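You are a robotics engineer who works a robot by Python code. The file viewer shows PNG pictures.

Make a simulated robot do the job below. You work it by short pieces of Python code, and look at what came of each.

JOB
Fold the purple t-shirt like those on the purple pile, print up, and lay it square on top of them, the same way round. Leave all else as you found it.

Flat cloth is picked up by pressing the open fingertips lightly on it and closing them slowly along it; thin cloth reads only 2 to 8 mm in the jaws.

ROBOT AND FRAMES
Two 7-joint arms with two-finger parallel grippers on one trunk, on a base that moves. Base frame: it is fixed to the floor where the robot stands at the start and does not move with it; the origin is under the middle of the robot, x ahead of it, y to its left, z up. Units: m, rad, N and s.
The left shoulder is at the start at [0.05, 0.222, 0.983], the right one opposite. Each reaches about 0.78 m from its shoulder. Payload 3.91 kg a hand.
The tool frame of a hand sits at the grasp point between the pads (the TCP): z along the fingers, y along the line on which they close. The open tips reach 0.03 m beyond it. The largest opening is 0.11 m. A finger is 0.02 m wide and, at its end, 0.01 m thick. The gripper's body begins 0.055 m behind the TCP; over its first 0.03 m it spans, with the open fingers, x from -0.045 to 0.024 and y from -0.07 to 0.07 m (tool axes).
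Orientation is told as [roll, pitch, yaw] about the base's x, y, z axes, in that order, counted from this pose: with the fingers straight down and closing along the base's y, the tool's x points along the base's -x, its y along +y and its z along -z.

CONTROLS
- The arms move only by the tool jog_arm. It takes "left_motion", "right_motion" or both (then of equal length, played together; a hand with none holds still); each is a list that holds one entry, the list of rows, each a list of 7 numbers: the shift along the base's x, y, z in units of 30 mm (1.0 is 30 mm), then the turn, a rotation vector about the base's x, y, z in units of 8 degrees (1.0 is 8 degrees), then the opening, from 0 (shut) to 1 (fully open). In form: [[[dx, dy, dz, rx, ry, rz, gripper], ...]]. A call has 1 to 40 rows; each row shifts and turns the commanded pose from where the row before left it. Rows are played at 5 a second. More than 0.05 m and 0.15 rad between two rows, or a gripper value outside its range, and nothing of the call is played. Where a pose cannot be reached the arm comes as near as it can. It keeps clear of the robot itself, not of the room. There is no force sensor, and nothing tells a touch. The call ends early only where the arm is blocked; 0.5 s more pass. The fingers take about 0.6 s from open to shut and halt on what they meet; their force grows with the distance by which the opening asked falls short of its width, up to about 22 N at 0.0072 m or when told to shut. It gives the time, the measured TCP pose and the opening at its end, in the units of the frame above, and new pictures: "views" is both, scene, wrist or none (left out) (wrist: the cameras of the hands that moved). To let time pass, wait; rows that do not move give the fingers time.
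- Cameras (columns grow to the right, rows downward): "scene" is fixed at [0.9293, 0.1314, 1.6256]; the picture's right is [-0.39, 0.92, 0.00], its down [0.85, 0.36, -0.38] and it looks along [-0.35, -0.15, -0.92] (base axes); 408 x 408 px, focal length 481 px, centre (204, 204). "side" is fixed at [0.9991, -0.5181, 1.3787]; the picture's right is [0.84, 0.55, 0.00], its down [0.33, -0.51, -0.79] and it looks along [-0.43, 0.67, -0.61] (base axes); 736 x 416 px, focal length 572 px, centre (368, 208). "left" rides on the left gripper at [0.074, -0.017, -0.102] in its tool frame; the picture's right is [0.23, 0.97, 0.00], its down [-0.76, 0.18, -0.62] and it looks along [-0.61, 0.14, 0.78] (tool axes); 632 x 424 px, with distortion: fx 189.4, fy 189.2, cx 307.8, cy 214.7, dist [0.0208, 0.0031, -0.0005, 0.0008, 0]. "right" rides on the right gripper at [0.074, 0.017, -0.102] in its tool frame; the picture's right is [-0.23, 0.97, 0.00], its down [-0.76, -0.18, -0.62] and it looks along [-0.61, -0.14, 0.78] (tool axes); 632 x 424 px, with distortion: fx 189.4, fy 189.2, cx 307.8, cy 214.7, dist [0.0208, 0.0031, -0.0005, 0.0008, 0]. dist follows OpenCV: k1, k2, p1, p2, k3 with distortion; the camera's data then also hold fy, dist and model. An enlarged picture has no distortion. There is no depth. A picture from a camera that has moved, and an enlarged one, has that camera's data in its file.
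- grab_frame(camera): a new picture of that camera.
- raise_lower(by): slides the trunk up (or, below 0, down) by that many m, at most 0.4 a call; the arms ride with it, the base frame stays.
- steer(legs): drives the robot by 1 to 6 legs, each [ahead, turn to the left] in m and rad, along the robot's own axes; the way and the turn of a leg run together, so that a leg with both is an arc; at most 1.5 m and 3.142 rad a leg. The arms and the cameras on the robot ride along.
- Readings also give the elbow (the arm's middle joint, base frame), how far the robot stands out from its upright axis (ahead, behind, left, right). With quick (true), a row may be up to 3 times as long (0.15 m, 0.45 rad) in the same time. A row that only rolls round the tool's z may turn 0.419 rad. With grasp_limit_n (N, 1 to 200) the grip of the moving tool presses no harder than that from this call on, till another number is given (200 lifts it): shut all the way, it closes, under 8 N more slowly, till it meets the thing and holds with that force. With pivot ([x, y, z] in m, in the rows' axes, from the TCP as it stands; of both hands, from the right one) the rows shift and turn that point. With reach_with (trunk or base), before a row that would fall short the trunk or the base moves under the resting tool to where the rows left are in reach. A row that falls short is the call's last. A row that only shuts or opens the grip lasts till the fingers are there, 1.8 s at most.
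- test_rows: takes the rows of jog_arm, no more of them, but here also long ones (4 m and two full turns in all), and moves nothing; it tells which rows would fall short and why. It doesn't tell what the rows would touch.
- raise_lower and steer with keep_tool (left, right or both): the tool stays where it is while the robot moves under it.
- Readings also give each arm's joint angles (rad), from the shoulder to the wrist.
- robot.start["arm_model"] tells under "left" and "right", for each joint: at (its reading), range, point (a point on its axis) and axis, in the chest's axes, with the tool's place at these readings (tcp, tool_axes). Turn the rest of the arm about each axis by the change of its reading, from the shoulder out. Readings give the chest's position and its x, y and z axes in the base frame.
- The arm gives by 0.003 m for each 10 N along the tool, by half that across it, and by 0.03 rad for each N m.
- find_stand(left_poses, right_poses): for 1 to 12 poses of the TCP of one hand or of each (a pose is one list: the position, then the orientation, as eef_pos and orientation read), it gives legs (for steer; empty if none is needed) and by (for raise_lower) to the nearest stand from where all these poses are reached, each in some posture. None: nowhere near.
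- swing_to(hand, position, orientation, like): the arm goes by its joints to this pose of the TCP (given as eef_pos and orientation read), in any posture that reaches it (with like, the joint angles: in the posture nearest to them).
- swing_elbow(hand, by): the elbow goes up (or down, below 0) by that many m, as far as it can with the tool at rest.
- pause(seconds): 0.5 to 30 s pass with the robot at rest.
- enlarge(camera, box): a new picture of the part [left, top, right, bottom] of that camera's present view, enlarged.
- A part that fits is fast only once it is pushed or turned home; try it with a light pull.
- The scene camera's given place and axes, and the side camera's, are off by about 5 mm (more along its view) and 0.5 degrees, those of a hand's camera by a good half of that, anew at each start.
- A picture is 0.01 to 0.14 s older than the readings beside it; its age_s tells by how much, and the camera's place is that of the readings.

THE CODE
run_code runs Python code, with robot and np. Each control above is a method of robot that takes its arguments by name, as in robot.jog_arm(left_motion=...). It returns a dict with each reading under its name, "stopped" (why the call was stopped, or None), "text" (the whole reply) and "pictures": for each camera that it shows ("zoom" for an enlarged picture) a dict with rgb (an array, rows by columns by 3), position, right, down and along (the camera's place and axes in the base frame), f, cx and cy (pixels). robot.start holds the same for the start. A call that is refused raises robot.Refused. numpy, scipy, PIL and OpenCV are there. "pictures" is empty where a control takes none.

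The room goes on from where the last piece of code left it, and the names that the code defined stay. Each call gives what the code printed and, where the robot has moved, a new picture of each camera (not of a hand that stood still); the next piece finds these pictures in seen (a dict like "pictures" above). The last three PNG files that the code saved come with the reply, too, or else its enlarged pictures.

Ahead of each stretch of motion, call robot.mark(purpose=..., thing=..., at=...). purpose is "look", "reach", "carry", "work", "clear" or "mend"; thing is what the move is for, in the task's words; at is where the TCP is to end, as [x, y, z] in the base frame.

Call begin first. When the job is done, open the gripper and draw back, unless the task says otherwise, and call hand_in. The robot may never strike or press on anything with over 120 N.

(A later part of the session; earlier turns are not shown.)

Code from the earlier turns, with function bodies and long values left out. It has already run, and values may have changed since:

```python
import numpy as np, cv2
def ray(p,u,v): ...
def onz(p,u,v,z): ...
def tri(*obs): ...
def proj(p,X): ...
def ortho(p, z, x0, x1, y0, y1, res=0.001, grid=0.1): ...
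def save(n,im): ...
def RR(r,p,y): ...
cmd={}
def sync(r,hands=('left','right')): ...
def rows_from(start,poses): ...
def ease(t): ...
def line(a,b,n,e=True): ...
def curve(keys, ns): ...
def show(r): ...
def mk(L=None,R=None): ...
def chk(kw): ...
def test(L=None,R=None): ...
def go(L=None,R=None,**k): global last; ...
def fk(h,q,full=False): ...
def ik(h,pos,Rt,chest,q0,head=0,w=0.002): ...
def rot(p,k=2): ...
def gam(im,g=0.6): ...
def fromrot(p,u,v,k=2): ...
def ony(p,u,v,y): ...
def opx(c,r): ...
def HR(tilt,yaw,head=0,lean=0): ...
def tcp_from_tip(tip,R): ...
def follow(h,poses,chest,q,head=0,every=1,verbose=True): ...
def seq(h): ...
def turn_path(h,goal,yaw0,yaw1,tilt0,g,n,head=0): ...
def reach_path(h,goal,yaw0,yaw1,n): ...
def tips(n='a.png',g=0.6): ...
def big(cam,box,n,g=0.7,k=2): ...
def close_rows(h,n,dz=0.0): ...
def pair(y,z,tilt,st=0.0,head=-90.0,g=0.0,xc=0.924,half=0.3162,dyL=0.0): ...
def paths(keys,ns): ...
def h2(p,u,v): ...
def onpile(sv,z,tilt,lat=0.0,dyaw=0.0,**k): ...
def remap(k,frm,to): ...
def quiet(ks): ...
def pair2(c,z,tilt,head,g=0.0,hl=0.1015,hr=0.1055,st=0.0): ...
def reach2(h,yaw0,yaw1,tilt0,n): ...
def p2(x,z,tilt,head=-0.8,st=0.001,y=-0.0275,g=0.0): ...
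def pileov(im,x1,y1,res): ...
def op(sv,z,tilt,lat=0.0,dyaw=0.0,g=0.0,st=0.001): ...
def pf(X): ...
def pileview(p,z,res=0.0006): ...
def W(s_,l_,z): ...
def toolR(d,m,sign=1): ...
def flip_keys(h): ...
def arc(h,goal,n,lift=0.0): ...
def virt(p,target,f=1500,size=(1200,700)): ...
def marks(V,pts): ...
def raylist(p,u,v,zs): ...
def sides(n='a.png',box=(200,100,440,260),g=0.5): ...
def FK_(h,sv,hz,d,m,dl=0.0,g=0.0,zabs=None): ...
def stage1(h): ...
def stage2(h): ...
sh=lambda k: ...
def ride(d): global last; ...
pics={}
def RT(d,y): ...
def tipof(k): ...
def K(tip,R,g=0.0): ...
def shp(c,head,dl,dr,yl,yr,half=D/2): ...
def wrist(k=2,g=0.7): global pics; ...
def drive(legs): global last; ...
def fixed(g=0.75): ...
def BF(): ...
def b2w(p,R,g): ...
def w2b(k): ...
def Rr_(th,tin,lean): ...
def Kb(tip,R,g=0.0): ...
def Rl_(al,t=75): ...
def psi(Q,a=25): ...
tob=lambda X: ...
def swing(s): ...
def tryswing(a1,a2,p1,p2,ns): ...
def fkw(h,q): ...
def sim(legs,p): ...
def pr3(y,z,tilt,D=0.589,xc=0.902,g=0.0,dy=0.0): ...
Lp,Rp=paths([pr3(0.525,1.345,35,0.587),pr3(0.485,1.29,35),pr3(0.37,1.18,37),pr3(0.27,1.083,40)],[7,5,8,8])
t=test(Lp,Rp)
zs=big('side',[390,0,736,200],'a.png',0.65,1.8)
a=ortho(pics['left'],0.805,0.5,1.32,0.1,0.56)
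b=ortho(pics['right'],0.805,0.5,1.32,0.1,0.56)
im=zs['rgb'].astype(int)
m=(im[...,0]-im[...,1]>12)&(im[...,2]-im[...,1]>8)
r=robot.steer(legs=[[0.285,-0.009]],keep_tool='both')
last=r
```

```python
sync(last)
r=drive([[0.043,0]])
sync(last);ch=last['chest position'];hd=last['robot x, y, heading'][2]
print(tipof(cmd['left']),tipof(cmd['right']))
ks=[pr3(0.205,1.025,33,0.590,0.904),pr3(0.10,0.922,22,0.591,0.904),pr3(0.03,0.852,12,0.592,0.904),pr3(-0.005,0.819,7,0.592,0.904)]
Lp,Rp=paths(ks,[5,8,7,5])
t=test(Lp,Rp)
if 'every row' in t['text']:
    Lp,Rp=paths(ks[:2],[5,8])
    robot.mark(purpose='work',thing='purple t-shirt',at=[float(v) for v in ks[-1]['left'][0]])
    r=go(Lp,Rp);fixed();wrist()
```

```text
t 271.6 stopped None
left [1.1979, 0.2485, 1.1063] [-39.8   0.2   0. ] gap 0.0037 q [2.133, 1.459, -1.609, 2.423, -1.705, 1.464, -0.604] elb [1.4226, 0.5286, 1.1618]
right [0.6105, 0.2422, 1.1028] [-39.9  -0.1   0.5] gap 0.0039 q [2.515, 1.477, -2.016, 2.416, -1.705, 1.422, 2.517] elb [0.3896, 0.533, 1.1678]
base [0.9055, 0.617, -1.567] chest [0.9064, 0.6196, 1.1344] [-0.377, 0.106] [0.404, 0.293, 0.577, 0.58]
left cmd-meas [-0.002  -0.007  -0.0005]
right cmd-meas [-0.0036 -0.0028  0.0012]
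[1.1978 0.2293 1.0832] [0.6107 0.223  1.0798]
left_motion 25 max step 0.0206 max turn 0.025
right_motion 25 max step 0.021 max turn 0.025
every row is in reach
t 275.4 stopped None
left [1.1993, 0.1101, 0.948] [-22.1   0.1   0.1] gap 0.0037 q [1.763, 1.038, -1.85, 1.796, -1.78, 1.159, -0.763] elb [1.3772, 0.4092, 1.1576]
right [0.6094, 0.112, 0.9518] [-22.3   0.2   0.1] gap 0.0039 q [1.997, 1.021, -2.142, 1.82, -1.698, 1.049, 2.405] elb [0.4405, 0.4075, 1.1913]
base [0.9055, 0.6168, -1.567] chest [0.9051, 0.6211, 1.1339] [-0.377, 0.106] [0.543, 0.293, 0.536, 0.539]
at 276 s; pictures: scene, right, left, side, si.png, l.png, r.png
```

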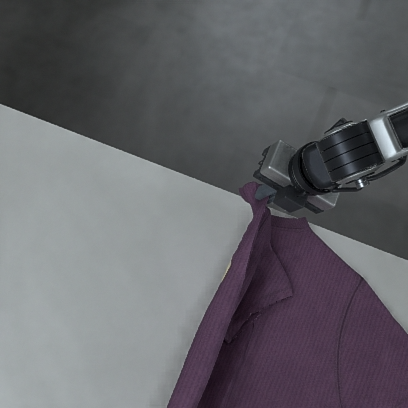

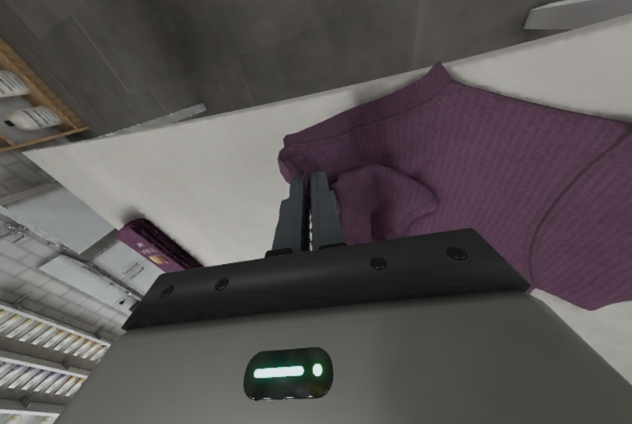

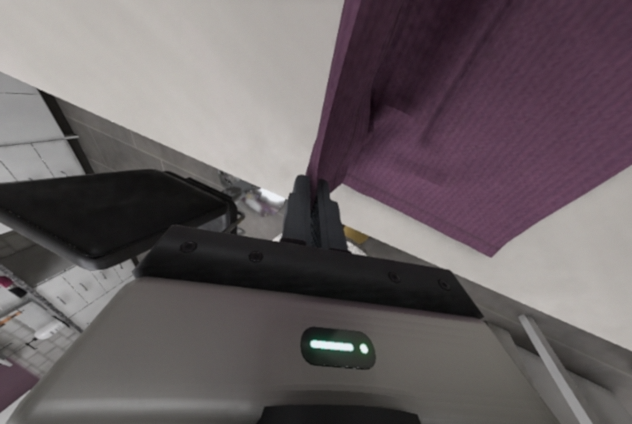

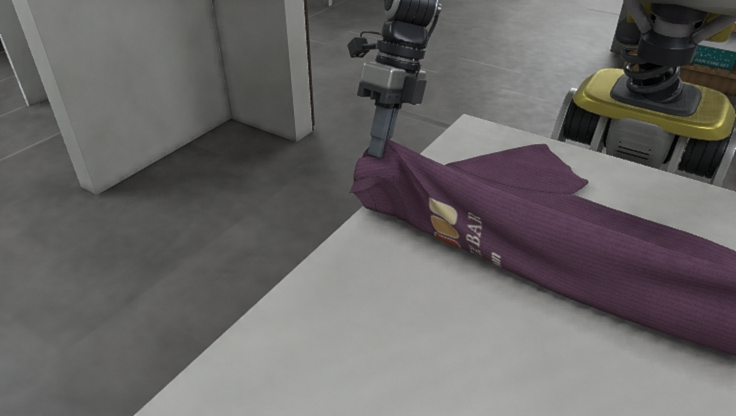

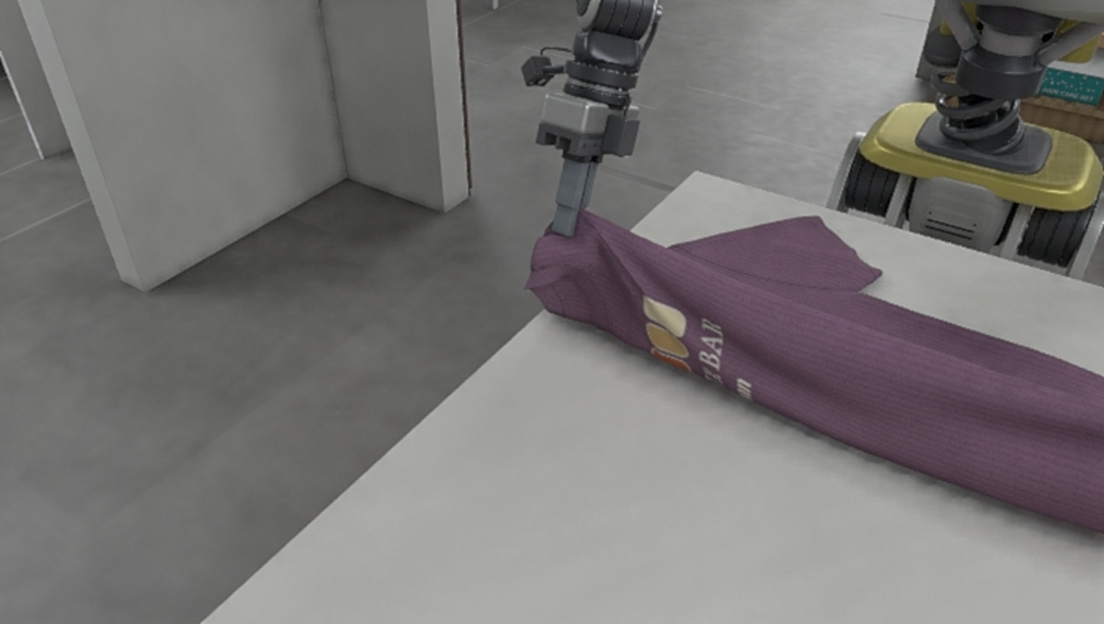

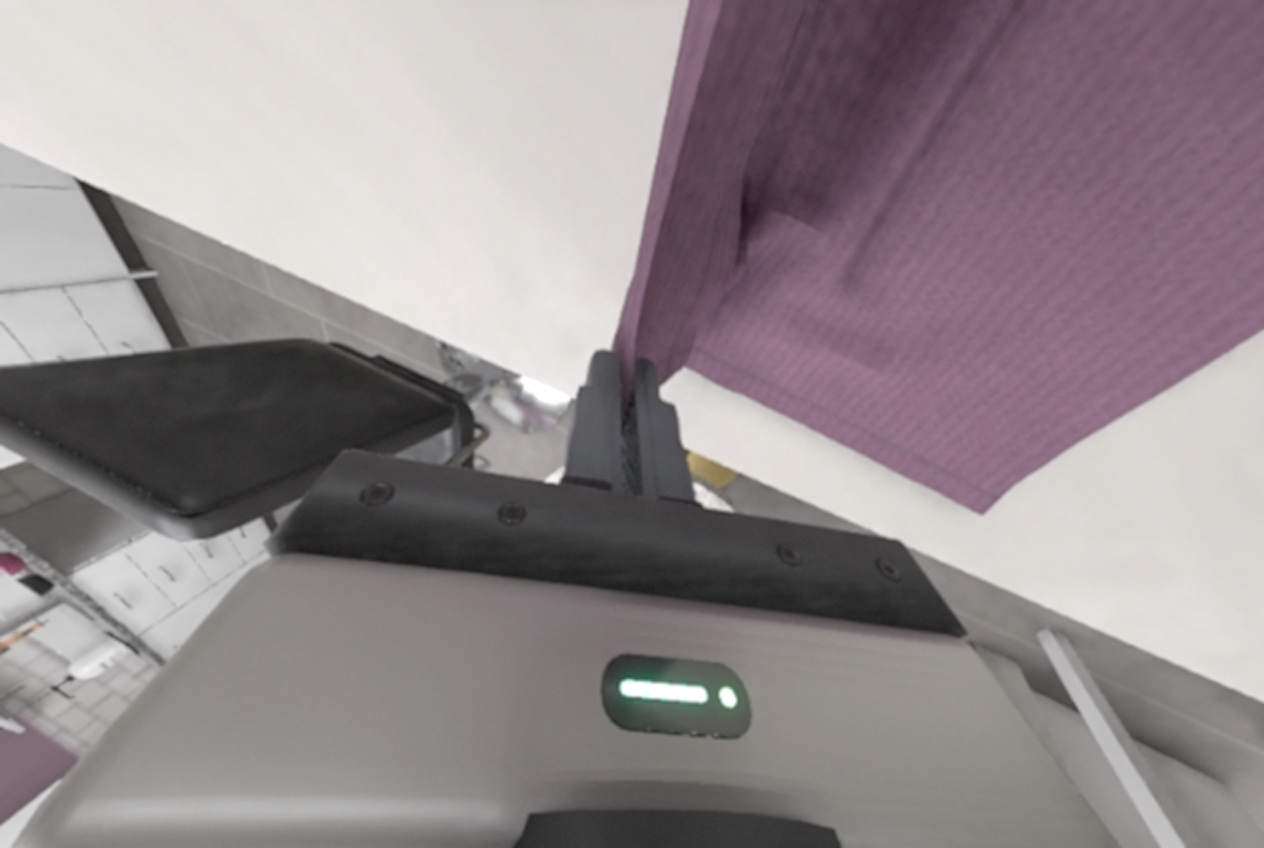

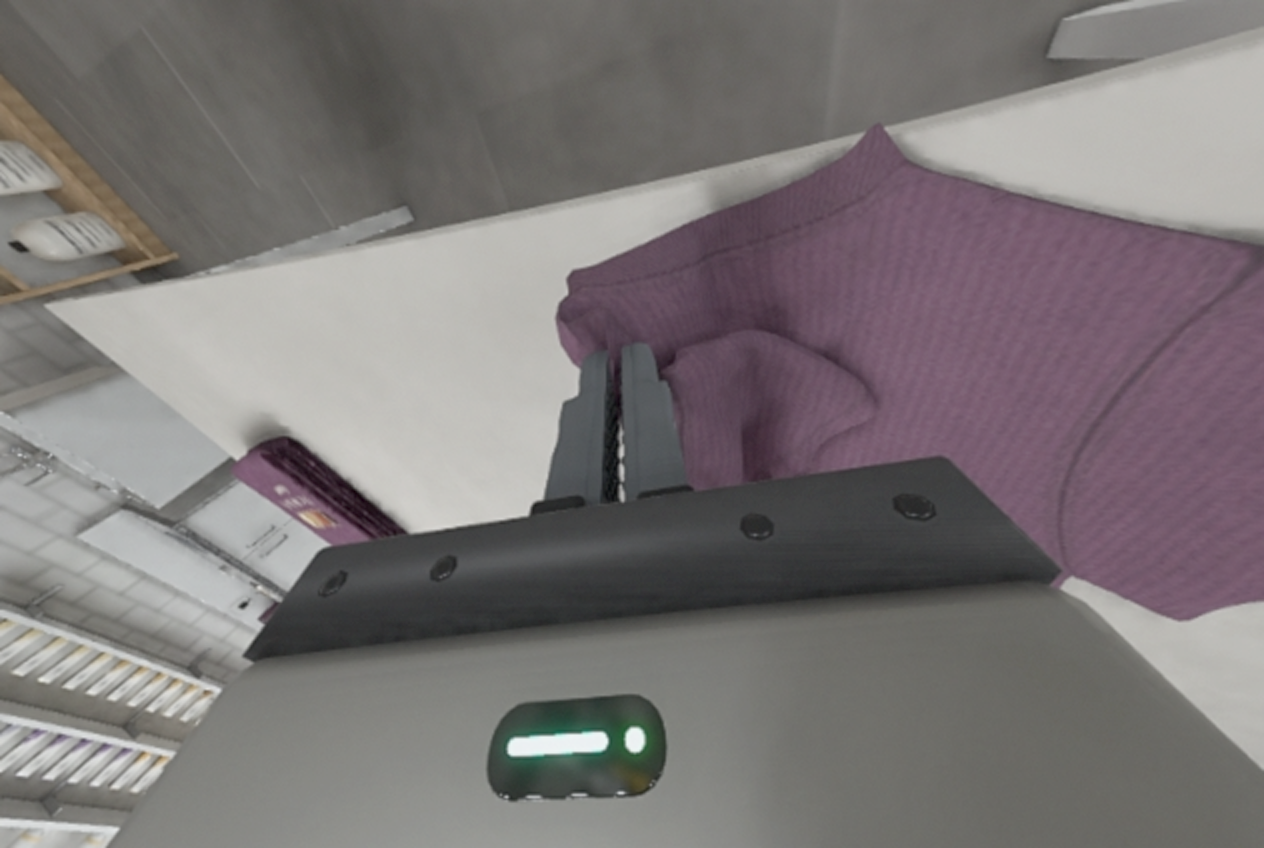

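```python
for h in cmd: print(h,(cmd[h][0]-np.array(last[h+'_eef_pos'])).round(4))
Lp,Rp=paths(ks[2:],[8,6])
t=test(Lp,Rp)
if 'every row' in t['text']:
    r=go(Lp,Rp);fixed();wrist()
    z1=robot.enlarge(camera='scene',box=[100,130,408,408])['pictures']['zoom']
    a=ortho(pics['left'],0.81,0.5,1.32,-0.1,0.54);b=ortho(z1,0.81,0.5,1.32,-0.1,0.54)
    save('o.png',gam(np.hstack([a,b]),0.6))
```

```text
left [0.0002 0.0011 0.0018]
right [-0.0009 -0.0008 -0.002 ]
left_motion 14 max step 0.0149 max turn 0.022
right_motion 14 max step 0.0149 max turn 0.022
every row is in reach
t 280.4 stopped None
left [1.2026, -0.0015, 0.8486] [-7.1  0.1  0.2] gap 0.0037 q [1.468, 0.461, -1.78, 0.703, -1.463, 1.218, -1.332] elb [1.2448, 0.3012, 1.1016]
right [0.6077, 0.0003, 0.85] [-7.2  0.2 -0.1] gap 0.0039 q [1.552, 0.487, -2.0, 0.761, -1.293, 1.141, 1.824] elb [0.5635, 0.2957, 1.1207]
base [0.9055, 0.6167, -1.567] chest [0.905, 0.6208, 1.1338] [-0.377, 0.106] [0.673, 0.293, 0.398, 0.411]
at 281 s; pictures: scene, right, left, side, l.png, r.png, o.png
```

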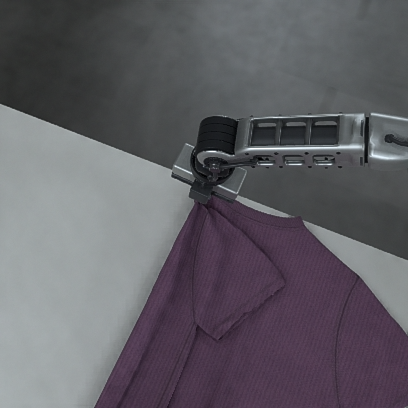

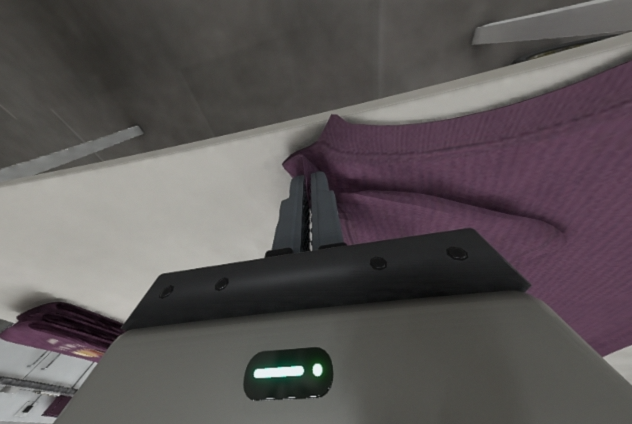

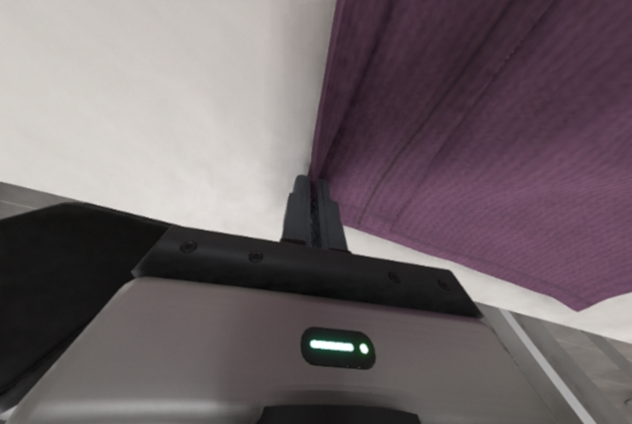

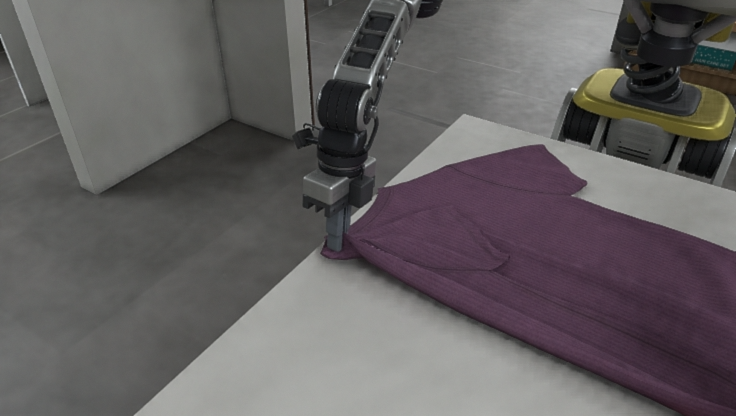

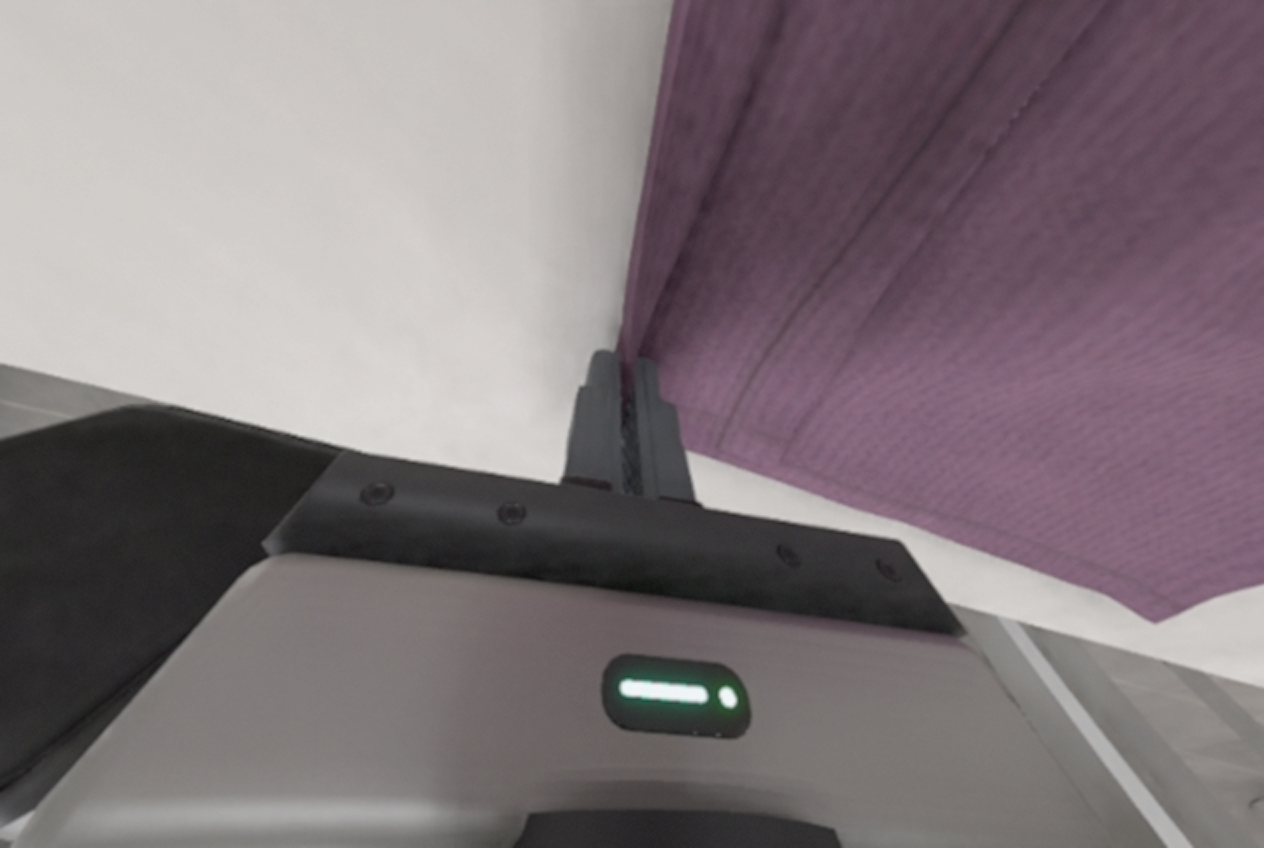

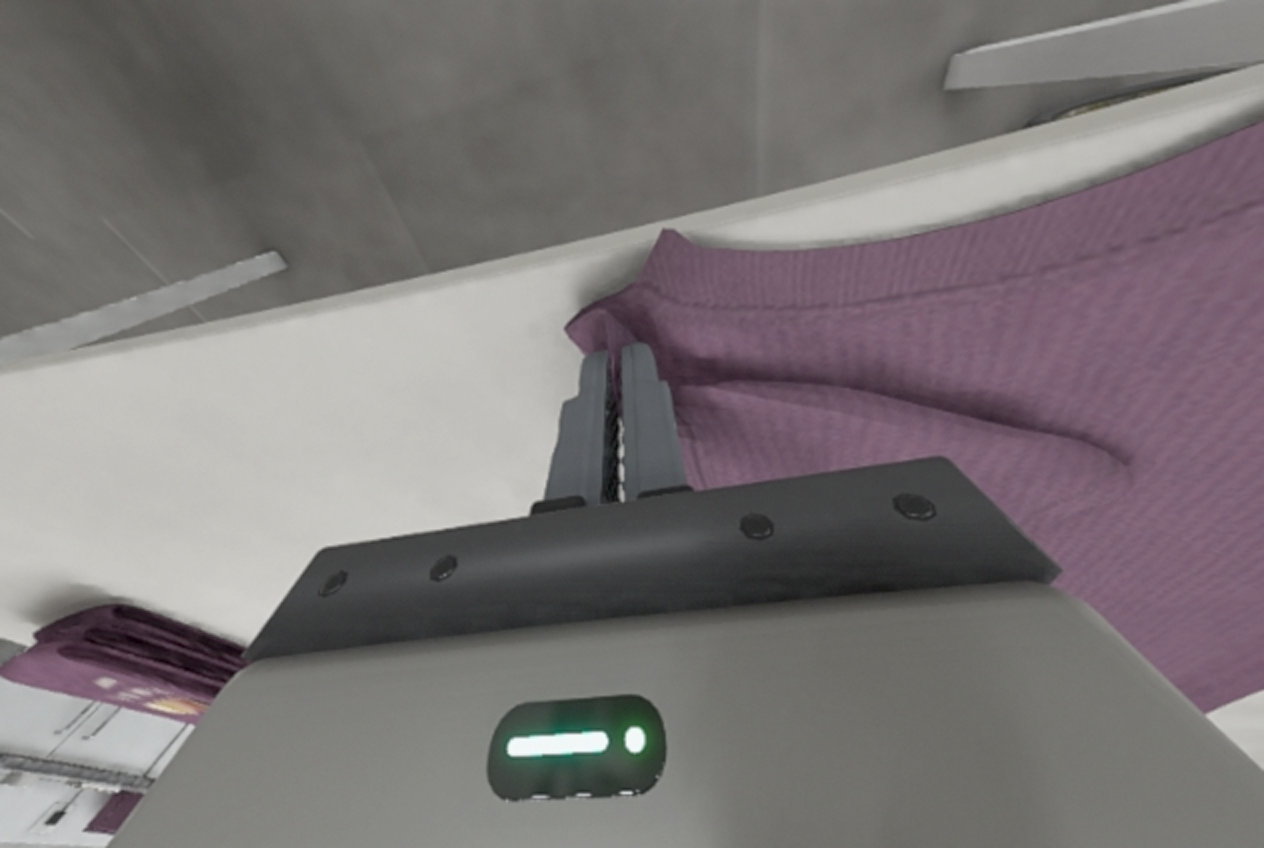

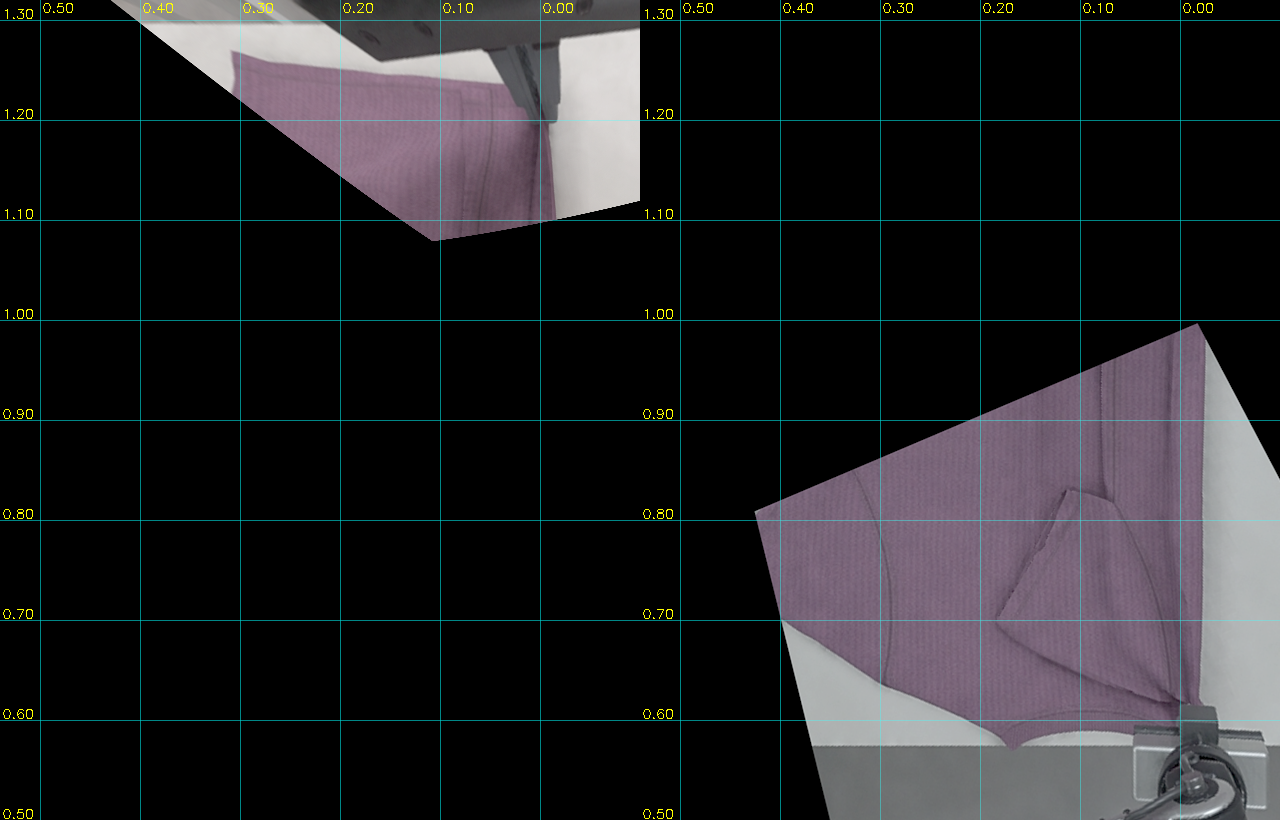

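```python
ks=[pr3(-0.017,0.820,10,0.592,0.904,0.25),pr3(-0.032,0.838,17,0.592,0.904,0.35),pr3(-0.015,0.90,17,0.592,0.904,0.5)]
k4={'left':K([1.21,0.10,1.00],HR(10,90,-90),0.6),'right':K([0.66,0.12,1.00],HR(10,-270,-90),0.6)}
Lp,Rp=paths(ks+[k4],[4,4,4,7])
t=test(Lp,Rp)
def topv(z=0.81,x0=0.5,x1=1.32,y0=-0.1,y1=0.54,cams=('left','scene')):
    ims=[]
    for c in cams:
        p=robot.enlarge(camera='scene',box=[0,0,408,408])['pictures']['zoom'] if c=='scene' else robot.grab_frame(camera=c)['pictures'][c]
        ims.append(ortho(p,z,x0,x1,y0,y1))
    save('o.png',gam(np.hstack(ims),0.6))
if 'every row' in t['text']:
    robot.mark(purpose='clear',thing='purple t-shirt',at=[float(v) for v in k4['left'][0]])
    r=go(Lp,Rp);fixed();topv()
```

```text
left_motion 19 max step 0.0265 max turn 0.031
right_motion 19 max step 0.0326 max turn 0.031
every row is in reach
t 285.3 stopped None
left [1.2113, 0.1056, 1.0283] [-10.1  -0.1   0.1] gap 0.0658 q [1.895, 0.923, -1.775, 1.543, -1.48, 1.492, -0.969] elb [1.3556, 0.3863, 1.1908]
right [0.6603, 0.1243, 1.0306] [-10.    0.1  -0.3] gap 0.0658 q [2.117, 0.836, -2.046, 1.686, -1.349, 1.361, 2.351] elb [0.4771, 0.3794, 1.2378]
base [0.9055, 0.6168, -1.567] chest [0.905, 0.6206, 1.1339] [-0.377, 0.106] [0.564, 0.293, 0.514, 0.503]
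at 285 s; pictures: scene, right, left, side, sc.png, si.png, o.png
```

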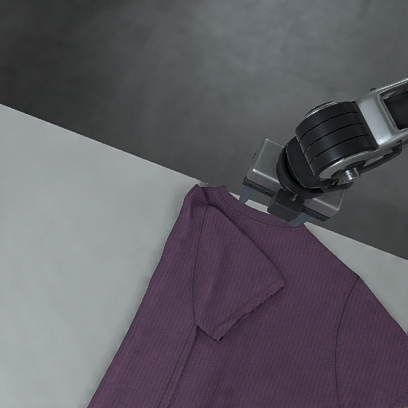

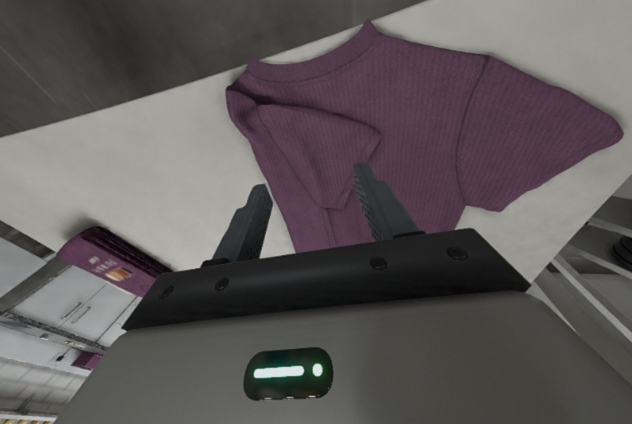

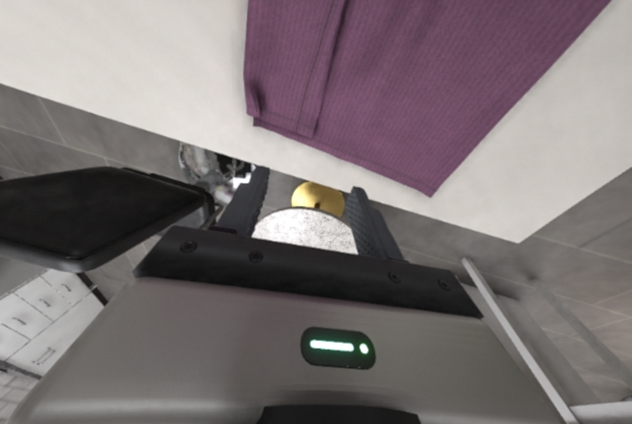

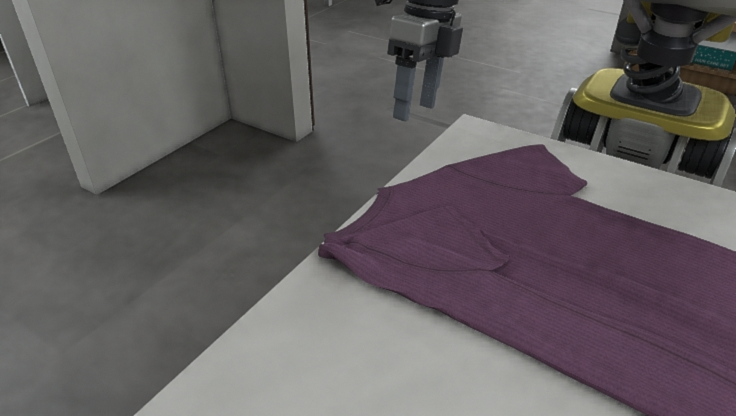

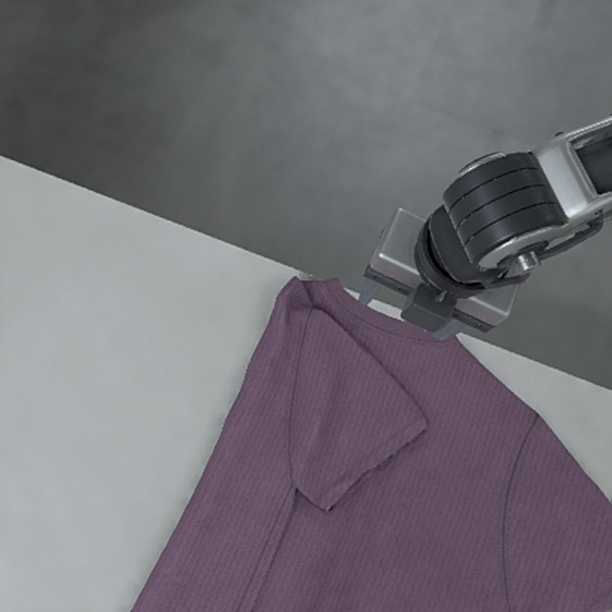

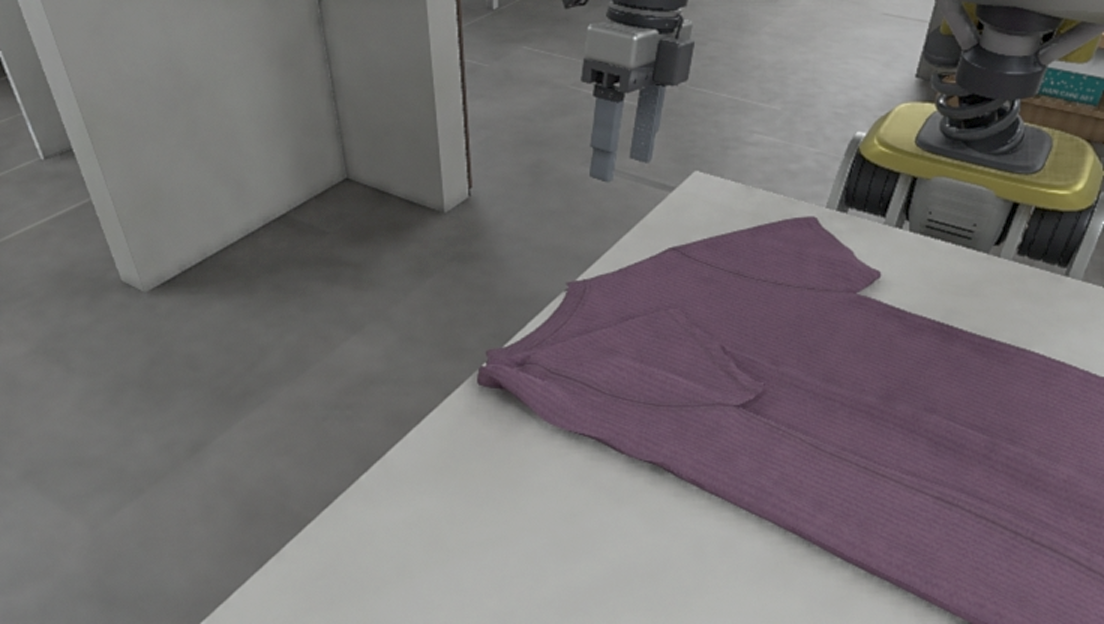

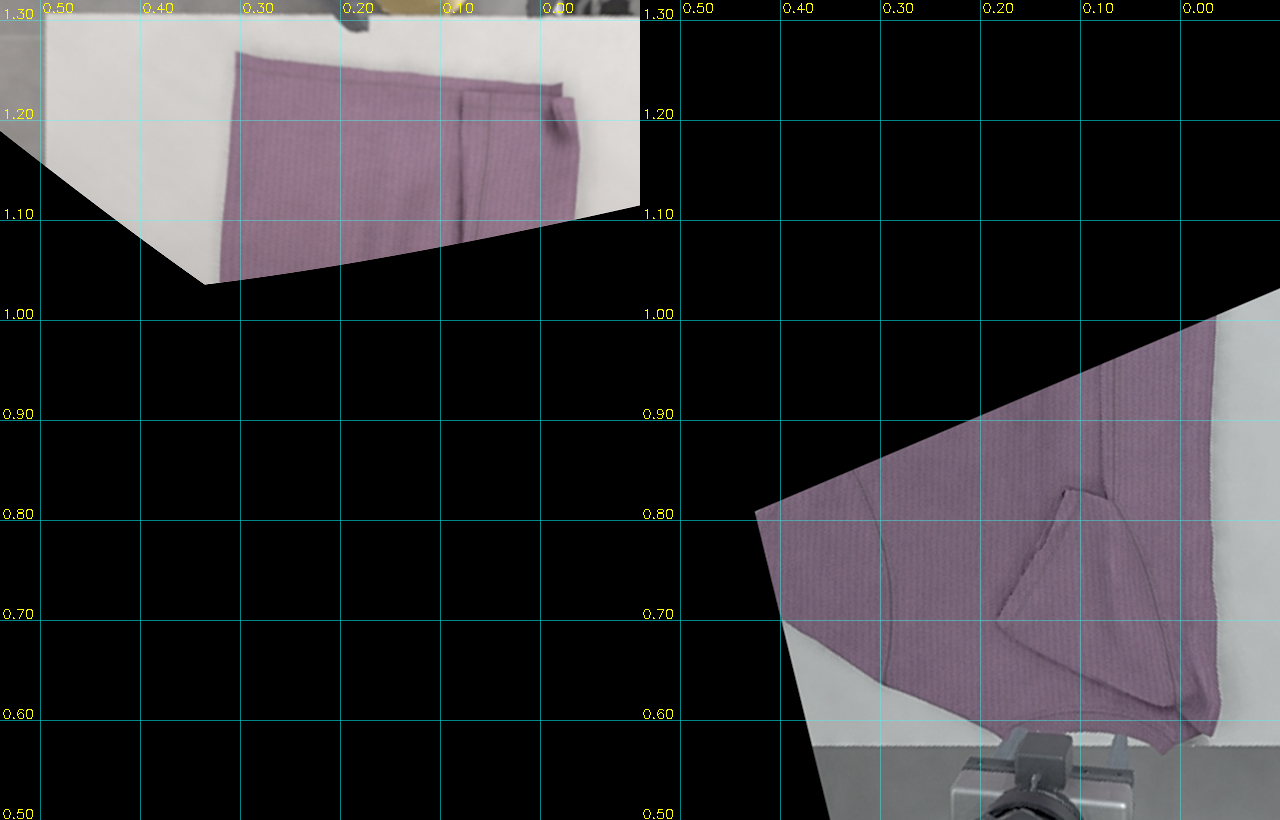

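```python
pl_=robot.grab_frame(camera='left')['pictures']['left'];pr_=robot.grab_frame(camera='right')['pictures']['right']
zs=robot.enlarge(camera='side',box=[300,100,736,346])['pictures']['zoom']
a=ortho(pr_,0.803,0.54,1.0,-0.08,0.54);b=ortho(zs,0.803,0.54,1.0,-0.08,0.54)
zl=robot.enlarge(camera='left',box=[220,0,560,228])['pictures']['zoom']
c=ortho(zl,0.803,1.0,1.32,-0.08,0.54)
save('o.png',gam(np.vstack([np.hstack([c,c*0]),np.hstack([a,b])]),0.6))
```

```text
at 285 s; pictures: o.png
```

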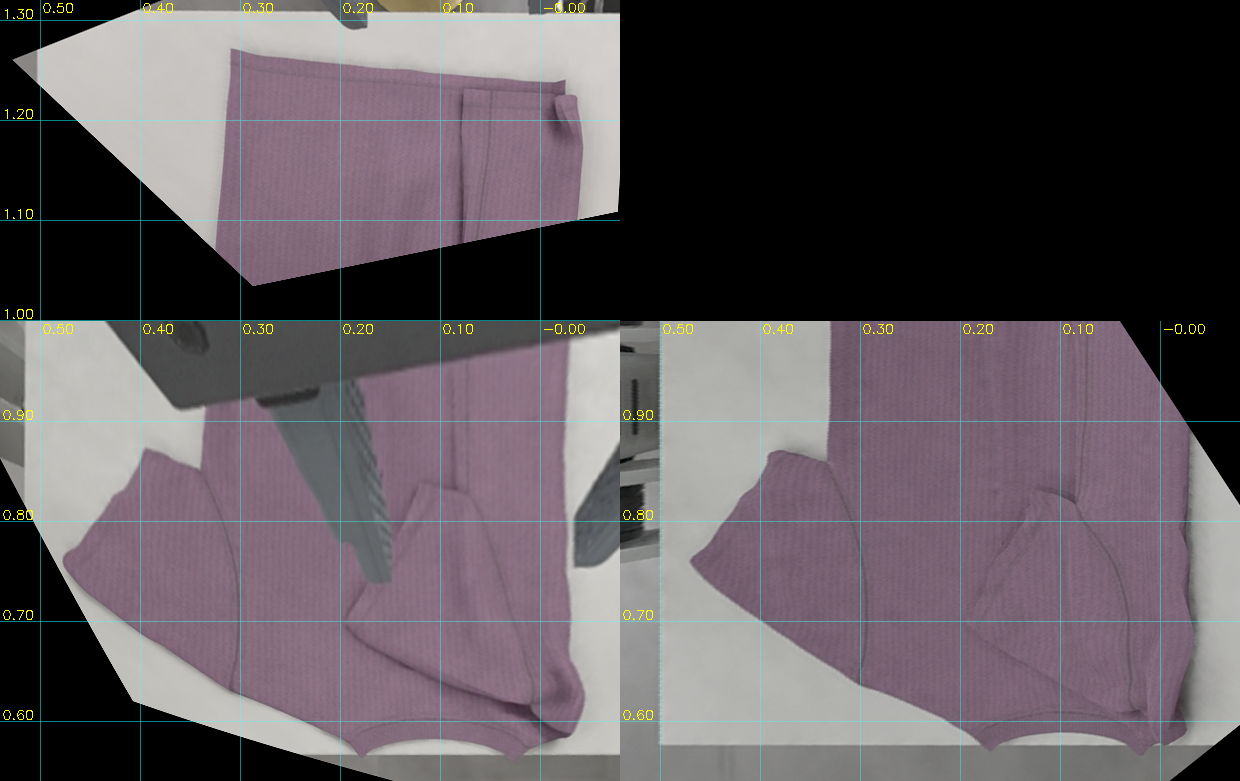

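```python
def LK(x,y,z,tilt,g): return K([x,y,z],HR(tilt,90,-90),g)
def RK(x,y,z,tilt,g,yaw=-90): return K([x,y,z],HR(tilt,yaw,-90),g)
ks=[{'left':LK(1.235,0.22,0.95,5,0.5),'right':RK(0.73,0.28,0.97,5,0.5,-180)},
    {'left':LK(1.247,0.294,0.85,0,0.45),'right':RK(0.768,0.452,0.86,0,0.5)},
    {'left':LK(1.247,0.294,0.801,0,0.45),'right':RK(0.768,0.452,0.801,0,0.5)},
    {'left':LK(1.247,0.235,0.845,0,0),'right':RK(0.768,0.238,0.985,5,0)},
    {'left':LK(1.247,0.185,0.82,-25,0),'right':RK(0.768,0.05,0.825,0,0)},
    {'left':LK(1.247,0.14,0.82,-25,0),'right':RK(0.768,0.0,0.825,10,0)}]
Lp,Rp=paths(ks,[10,10,3,7,7,3])
kw=mk(Lp,Rp);print(robot.test_rows(**kw)['text'])
q=follow('right',Rp,ch,np.array(last['right_joint angles']),hd,4)
q=follow('right',Rp,np.array(ch)+[0,0,0.1],np.array(last['right_joint angles']),hd,4)
```

```text
right hand would fall short: row 14, 15, 16, 17, 18, 19, 20, 21, 22, 23, 24, 25, 26, 27 (row 14: joint 4 at its end (1 is at the shoulder); short by 0.02 m and 0.122 rad; another posture of the arm reaches the last pose; with reach_with the robot looks for a place from which the rows are in reach)
0 [0.668 0.14  1.029] [ 2.12  0.85 -2.03  1.75 -1.35  1.36  2.24] 0.0 elbow [ 0.23 -0.43  1.24]
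4 [0.7   0.202 1.021] [ 2.13  0.9  -1.99  2.   -1.35  1.38  1.81] 0.0 elbow [ 0.22 -0.44  1.23]
8 [0.725 0.266 1.004] [ 2.12  0.92 -1.96  2.23 -1.36  1.38  1.41] 0.0 elbow [ 0.22 -0.45  1.23]
12 [0.745 0.343 0.979] [ 2.08  0.91 -1.94  2.5  -1.41  1.34  1.05] 0.0 elbow [ 0.23 -0.45  1.22]
13 [0.75  0.366 0.969] [ 2.04  0.87 -1.92  2.51 -1.4   1.34  0.95] 0.0108 elbow [ 0.24 -0.44  1.22]
14 [0.755 0.388 0.958] [ 1.97  0.81 -1.9   2.51 -1.4   1.34  0.85] 0.0242 elbow [ 0.25 -0.42  1.21]
15 [0.759 0.408 0.946] [ 1.9   0.75 -1.88  2.51 -1.41  1.35  0.76] 0.0356 elbow [ 0.27 -0.41  1.2 ]
16 [0.763 0.426 0.933] [ 1.82  0.68 -1.88  2.51 -1.45  1.36  0.68] 0.0443 elbow [ 0.29 -0.39  1.19]
17 [0.766 0.44  0.919] [ 1.73  0.62 -1.88  2.51 -1.52  1.38  0.6 ] 0.0495 elbow [ 0.3  -0.38  1.17]
18 [0.767 0.449 0.905] [ 1.64  0.59 -1.89  2.51 -1.59  1.4   0.5 ] 0.051 elbow [ 0.31 -0.37  1.15]
19 [0.768 0.452 0.89 ] [ 1.56  0.58 -1.9   2.51 -1.69  1.42  0.37] 0.0484 elbow [ 0.31 -0.37  1.13]
20 [0.768 0.452 0.868] [ 1.45  0.6  -1.92  2.51 -1.83  1.45  0.37] 0.0425 elbow [ 0.3  -0.38  1.1 ]
21 [0.768 0.452 0.843] [ 1.32  0.64 -1.95  2.51 -2.01  1.47  0.37] 0.0336 elbow [ 0.29 -0.38  1.07]
22 [0.768 0.452 0.831] [ 1.24  0.67 -1.93  2.51 -2.1   1.49  0.35] 0.0285 elbow [ 0.28 -0.39  1.05]
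23 [0.768 0.444 0.841] [ 1.23  0.69 -1.85  2.51 -2.05  1.54  0.31] 0.0299 elbow [ 0.28 -0.4   1.05]
24 [0.768 0.422 0.867] [ 1.28  0.72 -1.73  2.51 -1.91  1.58  0.25] 0.0279 elbow [ 0.28 -0.4   1.06]
25 [0.768 0.39  0.903] [ 1.38  0.77 -1.6   2.51 -1.76  1.61  0.17] 0.0174 elbow [ 0.27 -0.42  1.09]
28 [0.768 0.273 1.005] [ 1.61  0.78 -1.39  2.21 -1.49  1.71 -0.14] 0.0 elbow [ 0.27 -0.42  1.15]
32 [0.768 0.151 0.952] [ 1.52  0.63 -1.48  1.7  -1.65  1.61 -0.5 ] 0.0 elbow [ 0.3  -0.38  1.12]
36 [0.768 0.05  0.855] [ 1.39  0.34 -1.54  1.   -1.7   1.45 -0.9 ] 0.0 elbow [ 0.33 -0.3   1.08]
0 [0.668 0.14  1.029] [ 1.94  0.85 -2.13  1.79 -1.51  1.15  2.31] 0.0 elbow [ 0.25 -0.43  1.3 ]
4 [0.7   0.202 1.021] [ 1.96  0.88 -2.14  2.03 -1.57  1.16  1.89] 0.0 elbow [ 0.24 -0.44  1.3 ]
8 [0.725 0.266 1.004] [ 1.96  0.86 -2.17  2.25 -1.65  1.15  1.51] 0.0 elbow [ 0.25 -0.44  1.3 ]
12 [0.745 0.343 0.979] [ 1.91  0.8  -2.24  2.47 -1.83  1.12  1.2 ] 0.0 elbow [ 0.26 -0.42  1.3 ]
13 [0.75  0.366 0.969] [ 1.87  0.76 -2.26  2.51 -1.89  1.11  1.14] 0.002 elbow [ 0.27 -0.42  1.29]
14 [0.755 0.388 0.958] [ 1.8   0.7  -2.26  2.51 -1.93  1.12  1.05] 0.011 elbow [ 0.28 -0.4   1.28]
15 [0.759 0.408 0.946] [ 1.71  0.66 -2.25  2.51 -1.98  1.15  0.97] 0.0174 elbow [ 0.29 -0.39  1.26]
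16 [0.763 0.426 0.933] [ 1.61  0.62 -2.24  2.51 -2.06  1.18  0.88] 0.0204 elbow [ 0.3  -0.38  1.23]
17 [0.766 0.44  0.919] [ 1.52  0.59 -2.24  2.51 -2.15  1.22  0.78] 0.0197 elbow [ 0.3  -0.37  1.21]
18 [0.767 0.449 0.905] [ 1.45  0.57 -2.27  2.51 -2.24  1.24  0.68] 0.0152 elbow [ 0.31 -0.37  1.19]
19 [0.768 0.452 0.89 ] [ 1.42  0.56 -2.31  2.51 -2.32  1.24  0.56] 0.007 elbow [ 0.31 -0.37  1.18]
20 [0.768 0.452 0.868] [ 1.37  0.57 -2.35  2.48 -2.42  1.23  0.58] 0.0 elbow [ 0.3  -0.37  1.17]
24 [0.768 0.422 0.867] [ 1.43  0.58 -2.34  2.43 -2.37  1.18  0.5 ] 0.0 elbow [ 0.3  -0.37  1.18]
28 [0.768 0.273 1.005] [ 1.87  0.72 -2.05  2.22 -1.64  1.21 -0.09] 0.0 elbow [ 0.28 -0.41  1.29]
32 [0.768 0.151 0.952] [ 1.69  0.55 -2.04  1.65 -1.55  1.14 -0.48] 0.0 elbow [ 0.31 -0.36  1.26]
36 [0.768 0.05  0.855] [ 1.36  0.2  -1.96  0.76 -1.4   1.13 -1.  ] 0.0 elbow [ 0.34 -0.26  1.17]
at 285 s; pictures: scene, side
```

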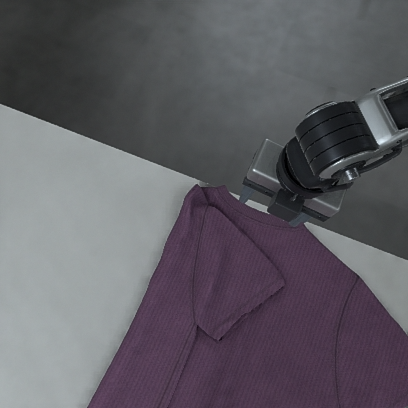

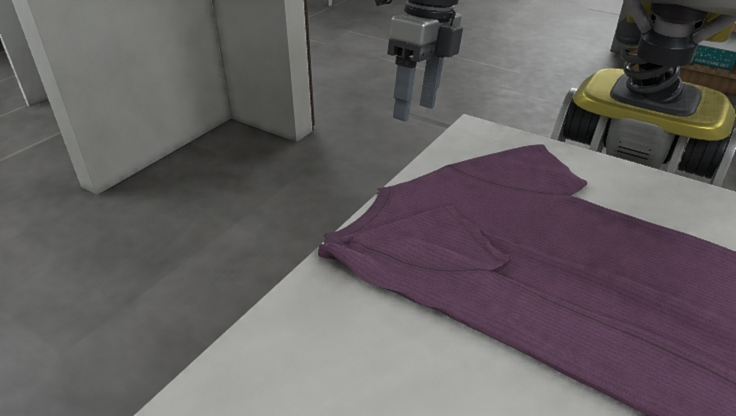

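```python
robot.mark(purpose='reach',thing='purple t-shirt (sleeve and hem corner)',at=[0.768,0.452,0.831])
r=drive([[-0.105,0]]);sync(last);ch=last['chest position'];hd=last['robot x, y, heading'][2]
ks=[{'left':LK(1.235,0.26,0.93,4,0.5),'right':RK(0.73,0.33,0.95,3,0.5,-180)},
    {'left':LK(1.247,0.294,0.835,0,0.45),'right':RK(0.768,0.450,0.835,0,0.5)},
    {'left':LK(1.247,0.294,0.801,0,0.45),'right':RK(0.768,0.452,0.801,0,0.5)},
    {'left':LK(1.247,0.235,0.845,0,0),'right':RK(0.768,0.238,0.985,5,0)},
    {'left':LK(1.247,0.185,0.82,-18,0),'right':RK(0.768,0.05,0.825,16,0)},
    {'left':LK(1.247,0.14,0.82,-6,0),'right':RK(0.768,0.0,0.825,30,0)}]
Lp,Rp=paths(ks,[10,10,3,7,7,3])
kw=mk(Lp,Rp);tt=robot.test_rows(**kw)['text'];print(tt)
if 'every row' in tt:
    Lp,Rp=paths(ks[:2],[9,10]);t=test(Lp,Rp);r=go(Lp,Rp);wrist()
    pl_=pics['left'];pr_=pics['right']
    save('o.png',gam(np.hstack([ortho(pl_,0.803,1.1,1.32,0.15,0.40,0.0005,0.05),ortho(pr_,0.803,0.68,0.90,0.30,0.55,0.0005,0.05)]),0.6))
```

```text
t 286.8 stopped None
left [1.2114, 0.21, 1.0277] [-10.1  -0.1   0.2] gap 0.0658 q [1.895, 0.923, -1.775, 1.541, -1.48, 1.492, -0.969] elb [1.3547, 0.4921, 1.1935]
right [0.659, 0.2276, 1.0301] [-10.    0.1  -0.2] gap 0.0658 q [2.115, 0.836, -2.046, 1.686, -1.349, 1.36, 2.351] elb [0.4752, 0.4815, 1.2367]
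base [0.9044, 0.7261, -1.564] chest [0.9046, 0.723, 1.1337] [-0.376, 0.106] [0.565, 0.293, 0.514, 0.503]
left cmd-meas [-0.001   0.0054  0.0018]
right cmd-meas [ 0.0014  0.0062 -0.0006]
every row is in reach
left_motion 19 max step 0.0106 max turn 0.012
right_motion 19 max step 0.0188 max turn 0.175
every row is in reach
Traceback (most recent call last):
  File "code103", line 13, in <module>
    Lp,Rp=paths(ks[:2],[9,10]);t=test(Lp,Rp);r=go(Lp,Rp);wrist()
                                               ~~^^^^^^^
  File "code5", line 49, in go
    kw=mk(L,R);r=robot.jog_arm(**kw,**k);last=r
                 ~~~~~~~~~~~~~^^^^^^^^^^
Refused: row 1 steps farther than a row can; nothing moved
at 287 s; pictures: scene, right, left, side
```

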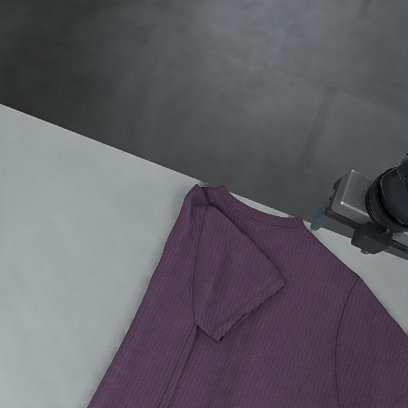

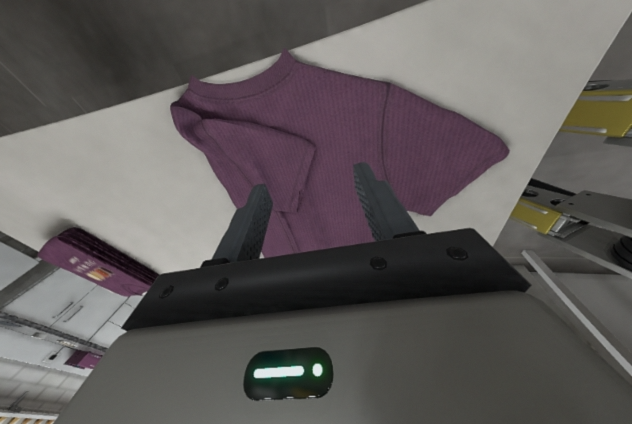

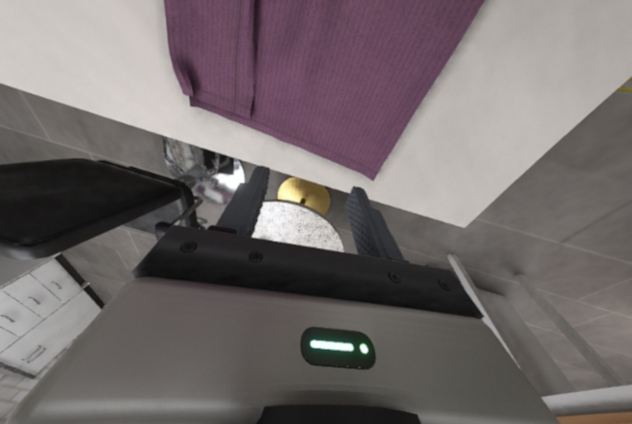

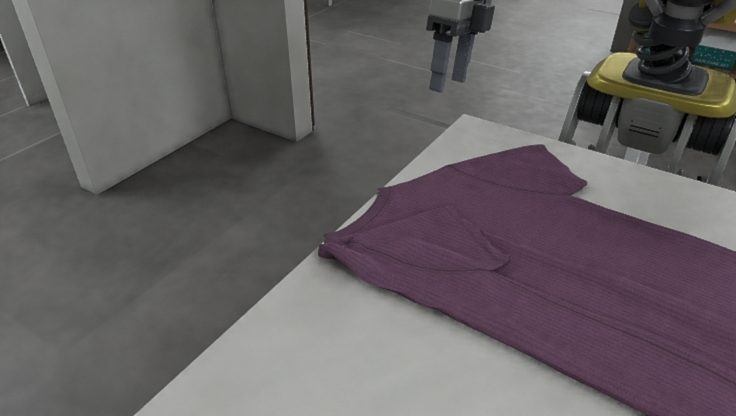

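```python
Lp,Rp=paths(ks[:2],[11,12]);t=test(Lp,Rp);r=go(Lp,Rp);wrist()
for h in cmd: print(h,(cmd[h][0]-np.array(r[h+'_eef_pos'])).round(4))
pl_=pics['left'];pr_=pics['right']
save('o.png',gam(np.hstack([ortho(pl_,0.803,1.1,1.32,0.15,0.40,0.0005,0.05),ortho(pr_,0.803,0.68,0.90,0.30,0.55,0.0005,0.05)]),0.6))
```

```text
left_motion 23 max step 0.0089 max turn 0.01
right_motion 23 max step 0.0158 max turn 0.143
every row is in reach
t 291.9 stopped None
left [1.2458, 0.2958, 0.8649] [ 0.  -0.1  0.1] gap 0.0502 q [1.618, 1.121, -1.895, 1.744, -1.6, 1.29, -0.953] elb [1.389, 0.5318, 1.1345]
right [0.7685, 0.4517, 0.8668] [   0.    -0.1 -180. ] gap 0.0557 q [1.768, 0.714, -2.128, 2.402, -1.792, 1.175, 0.127] elb [0.5027, 0.4353, 1.1727]
base [0.9044, 0.7265, -1.564] chest [0.9044, 0.7236, 1.1338] [-0.376, 0.106] [0.489, 0.293, 0.548, 0.474]
left [ 0.0012 -0.0018  0.0001]
right [-0.0005 -0.0017 -0.0018]
at 292 s; pictures: scene, right, left, side, l.png, r.png, o.png
```

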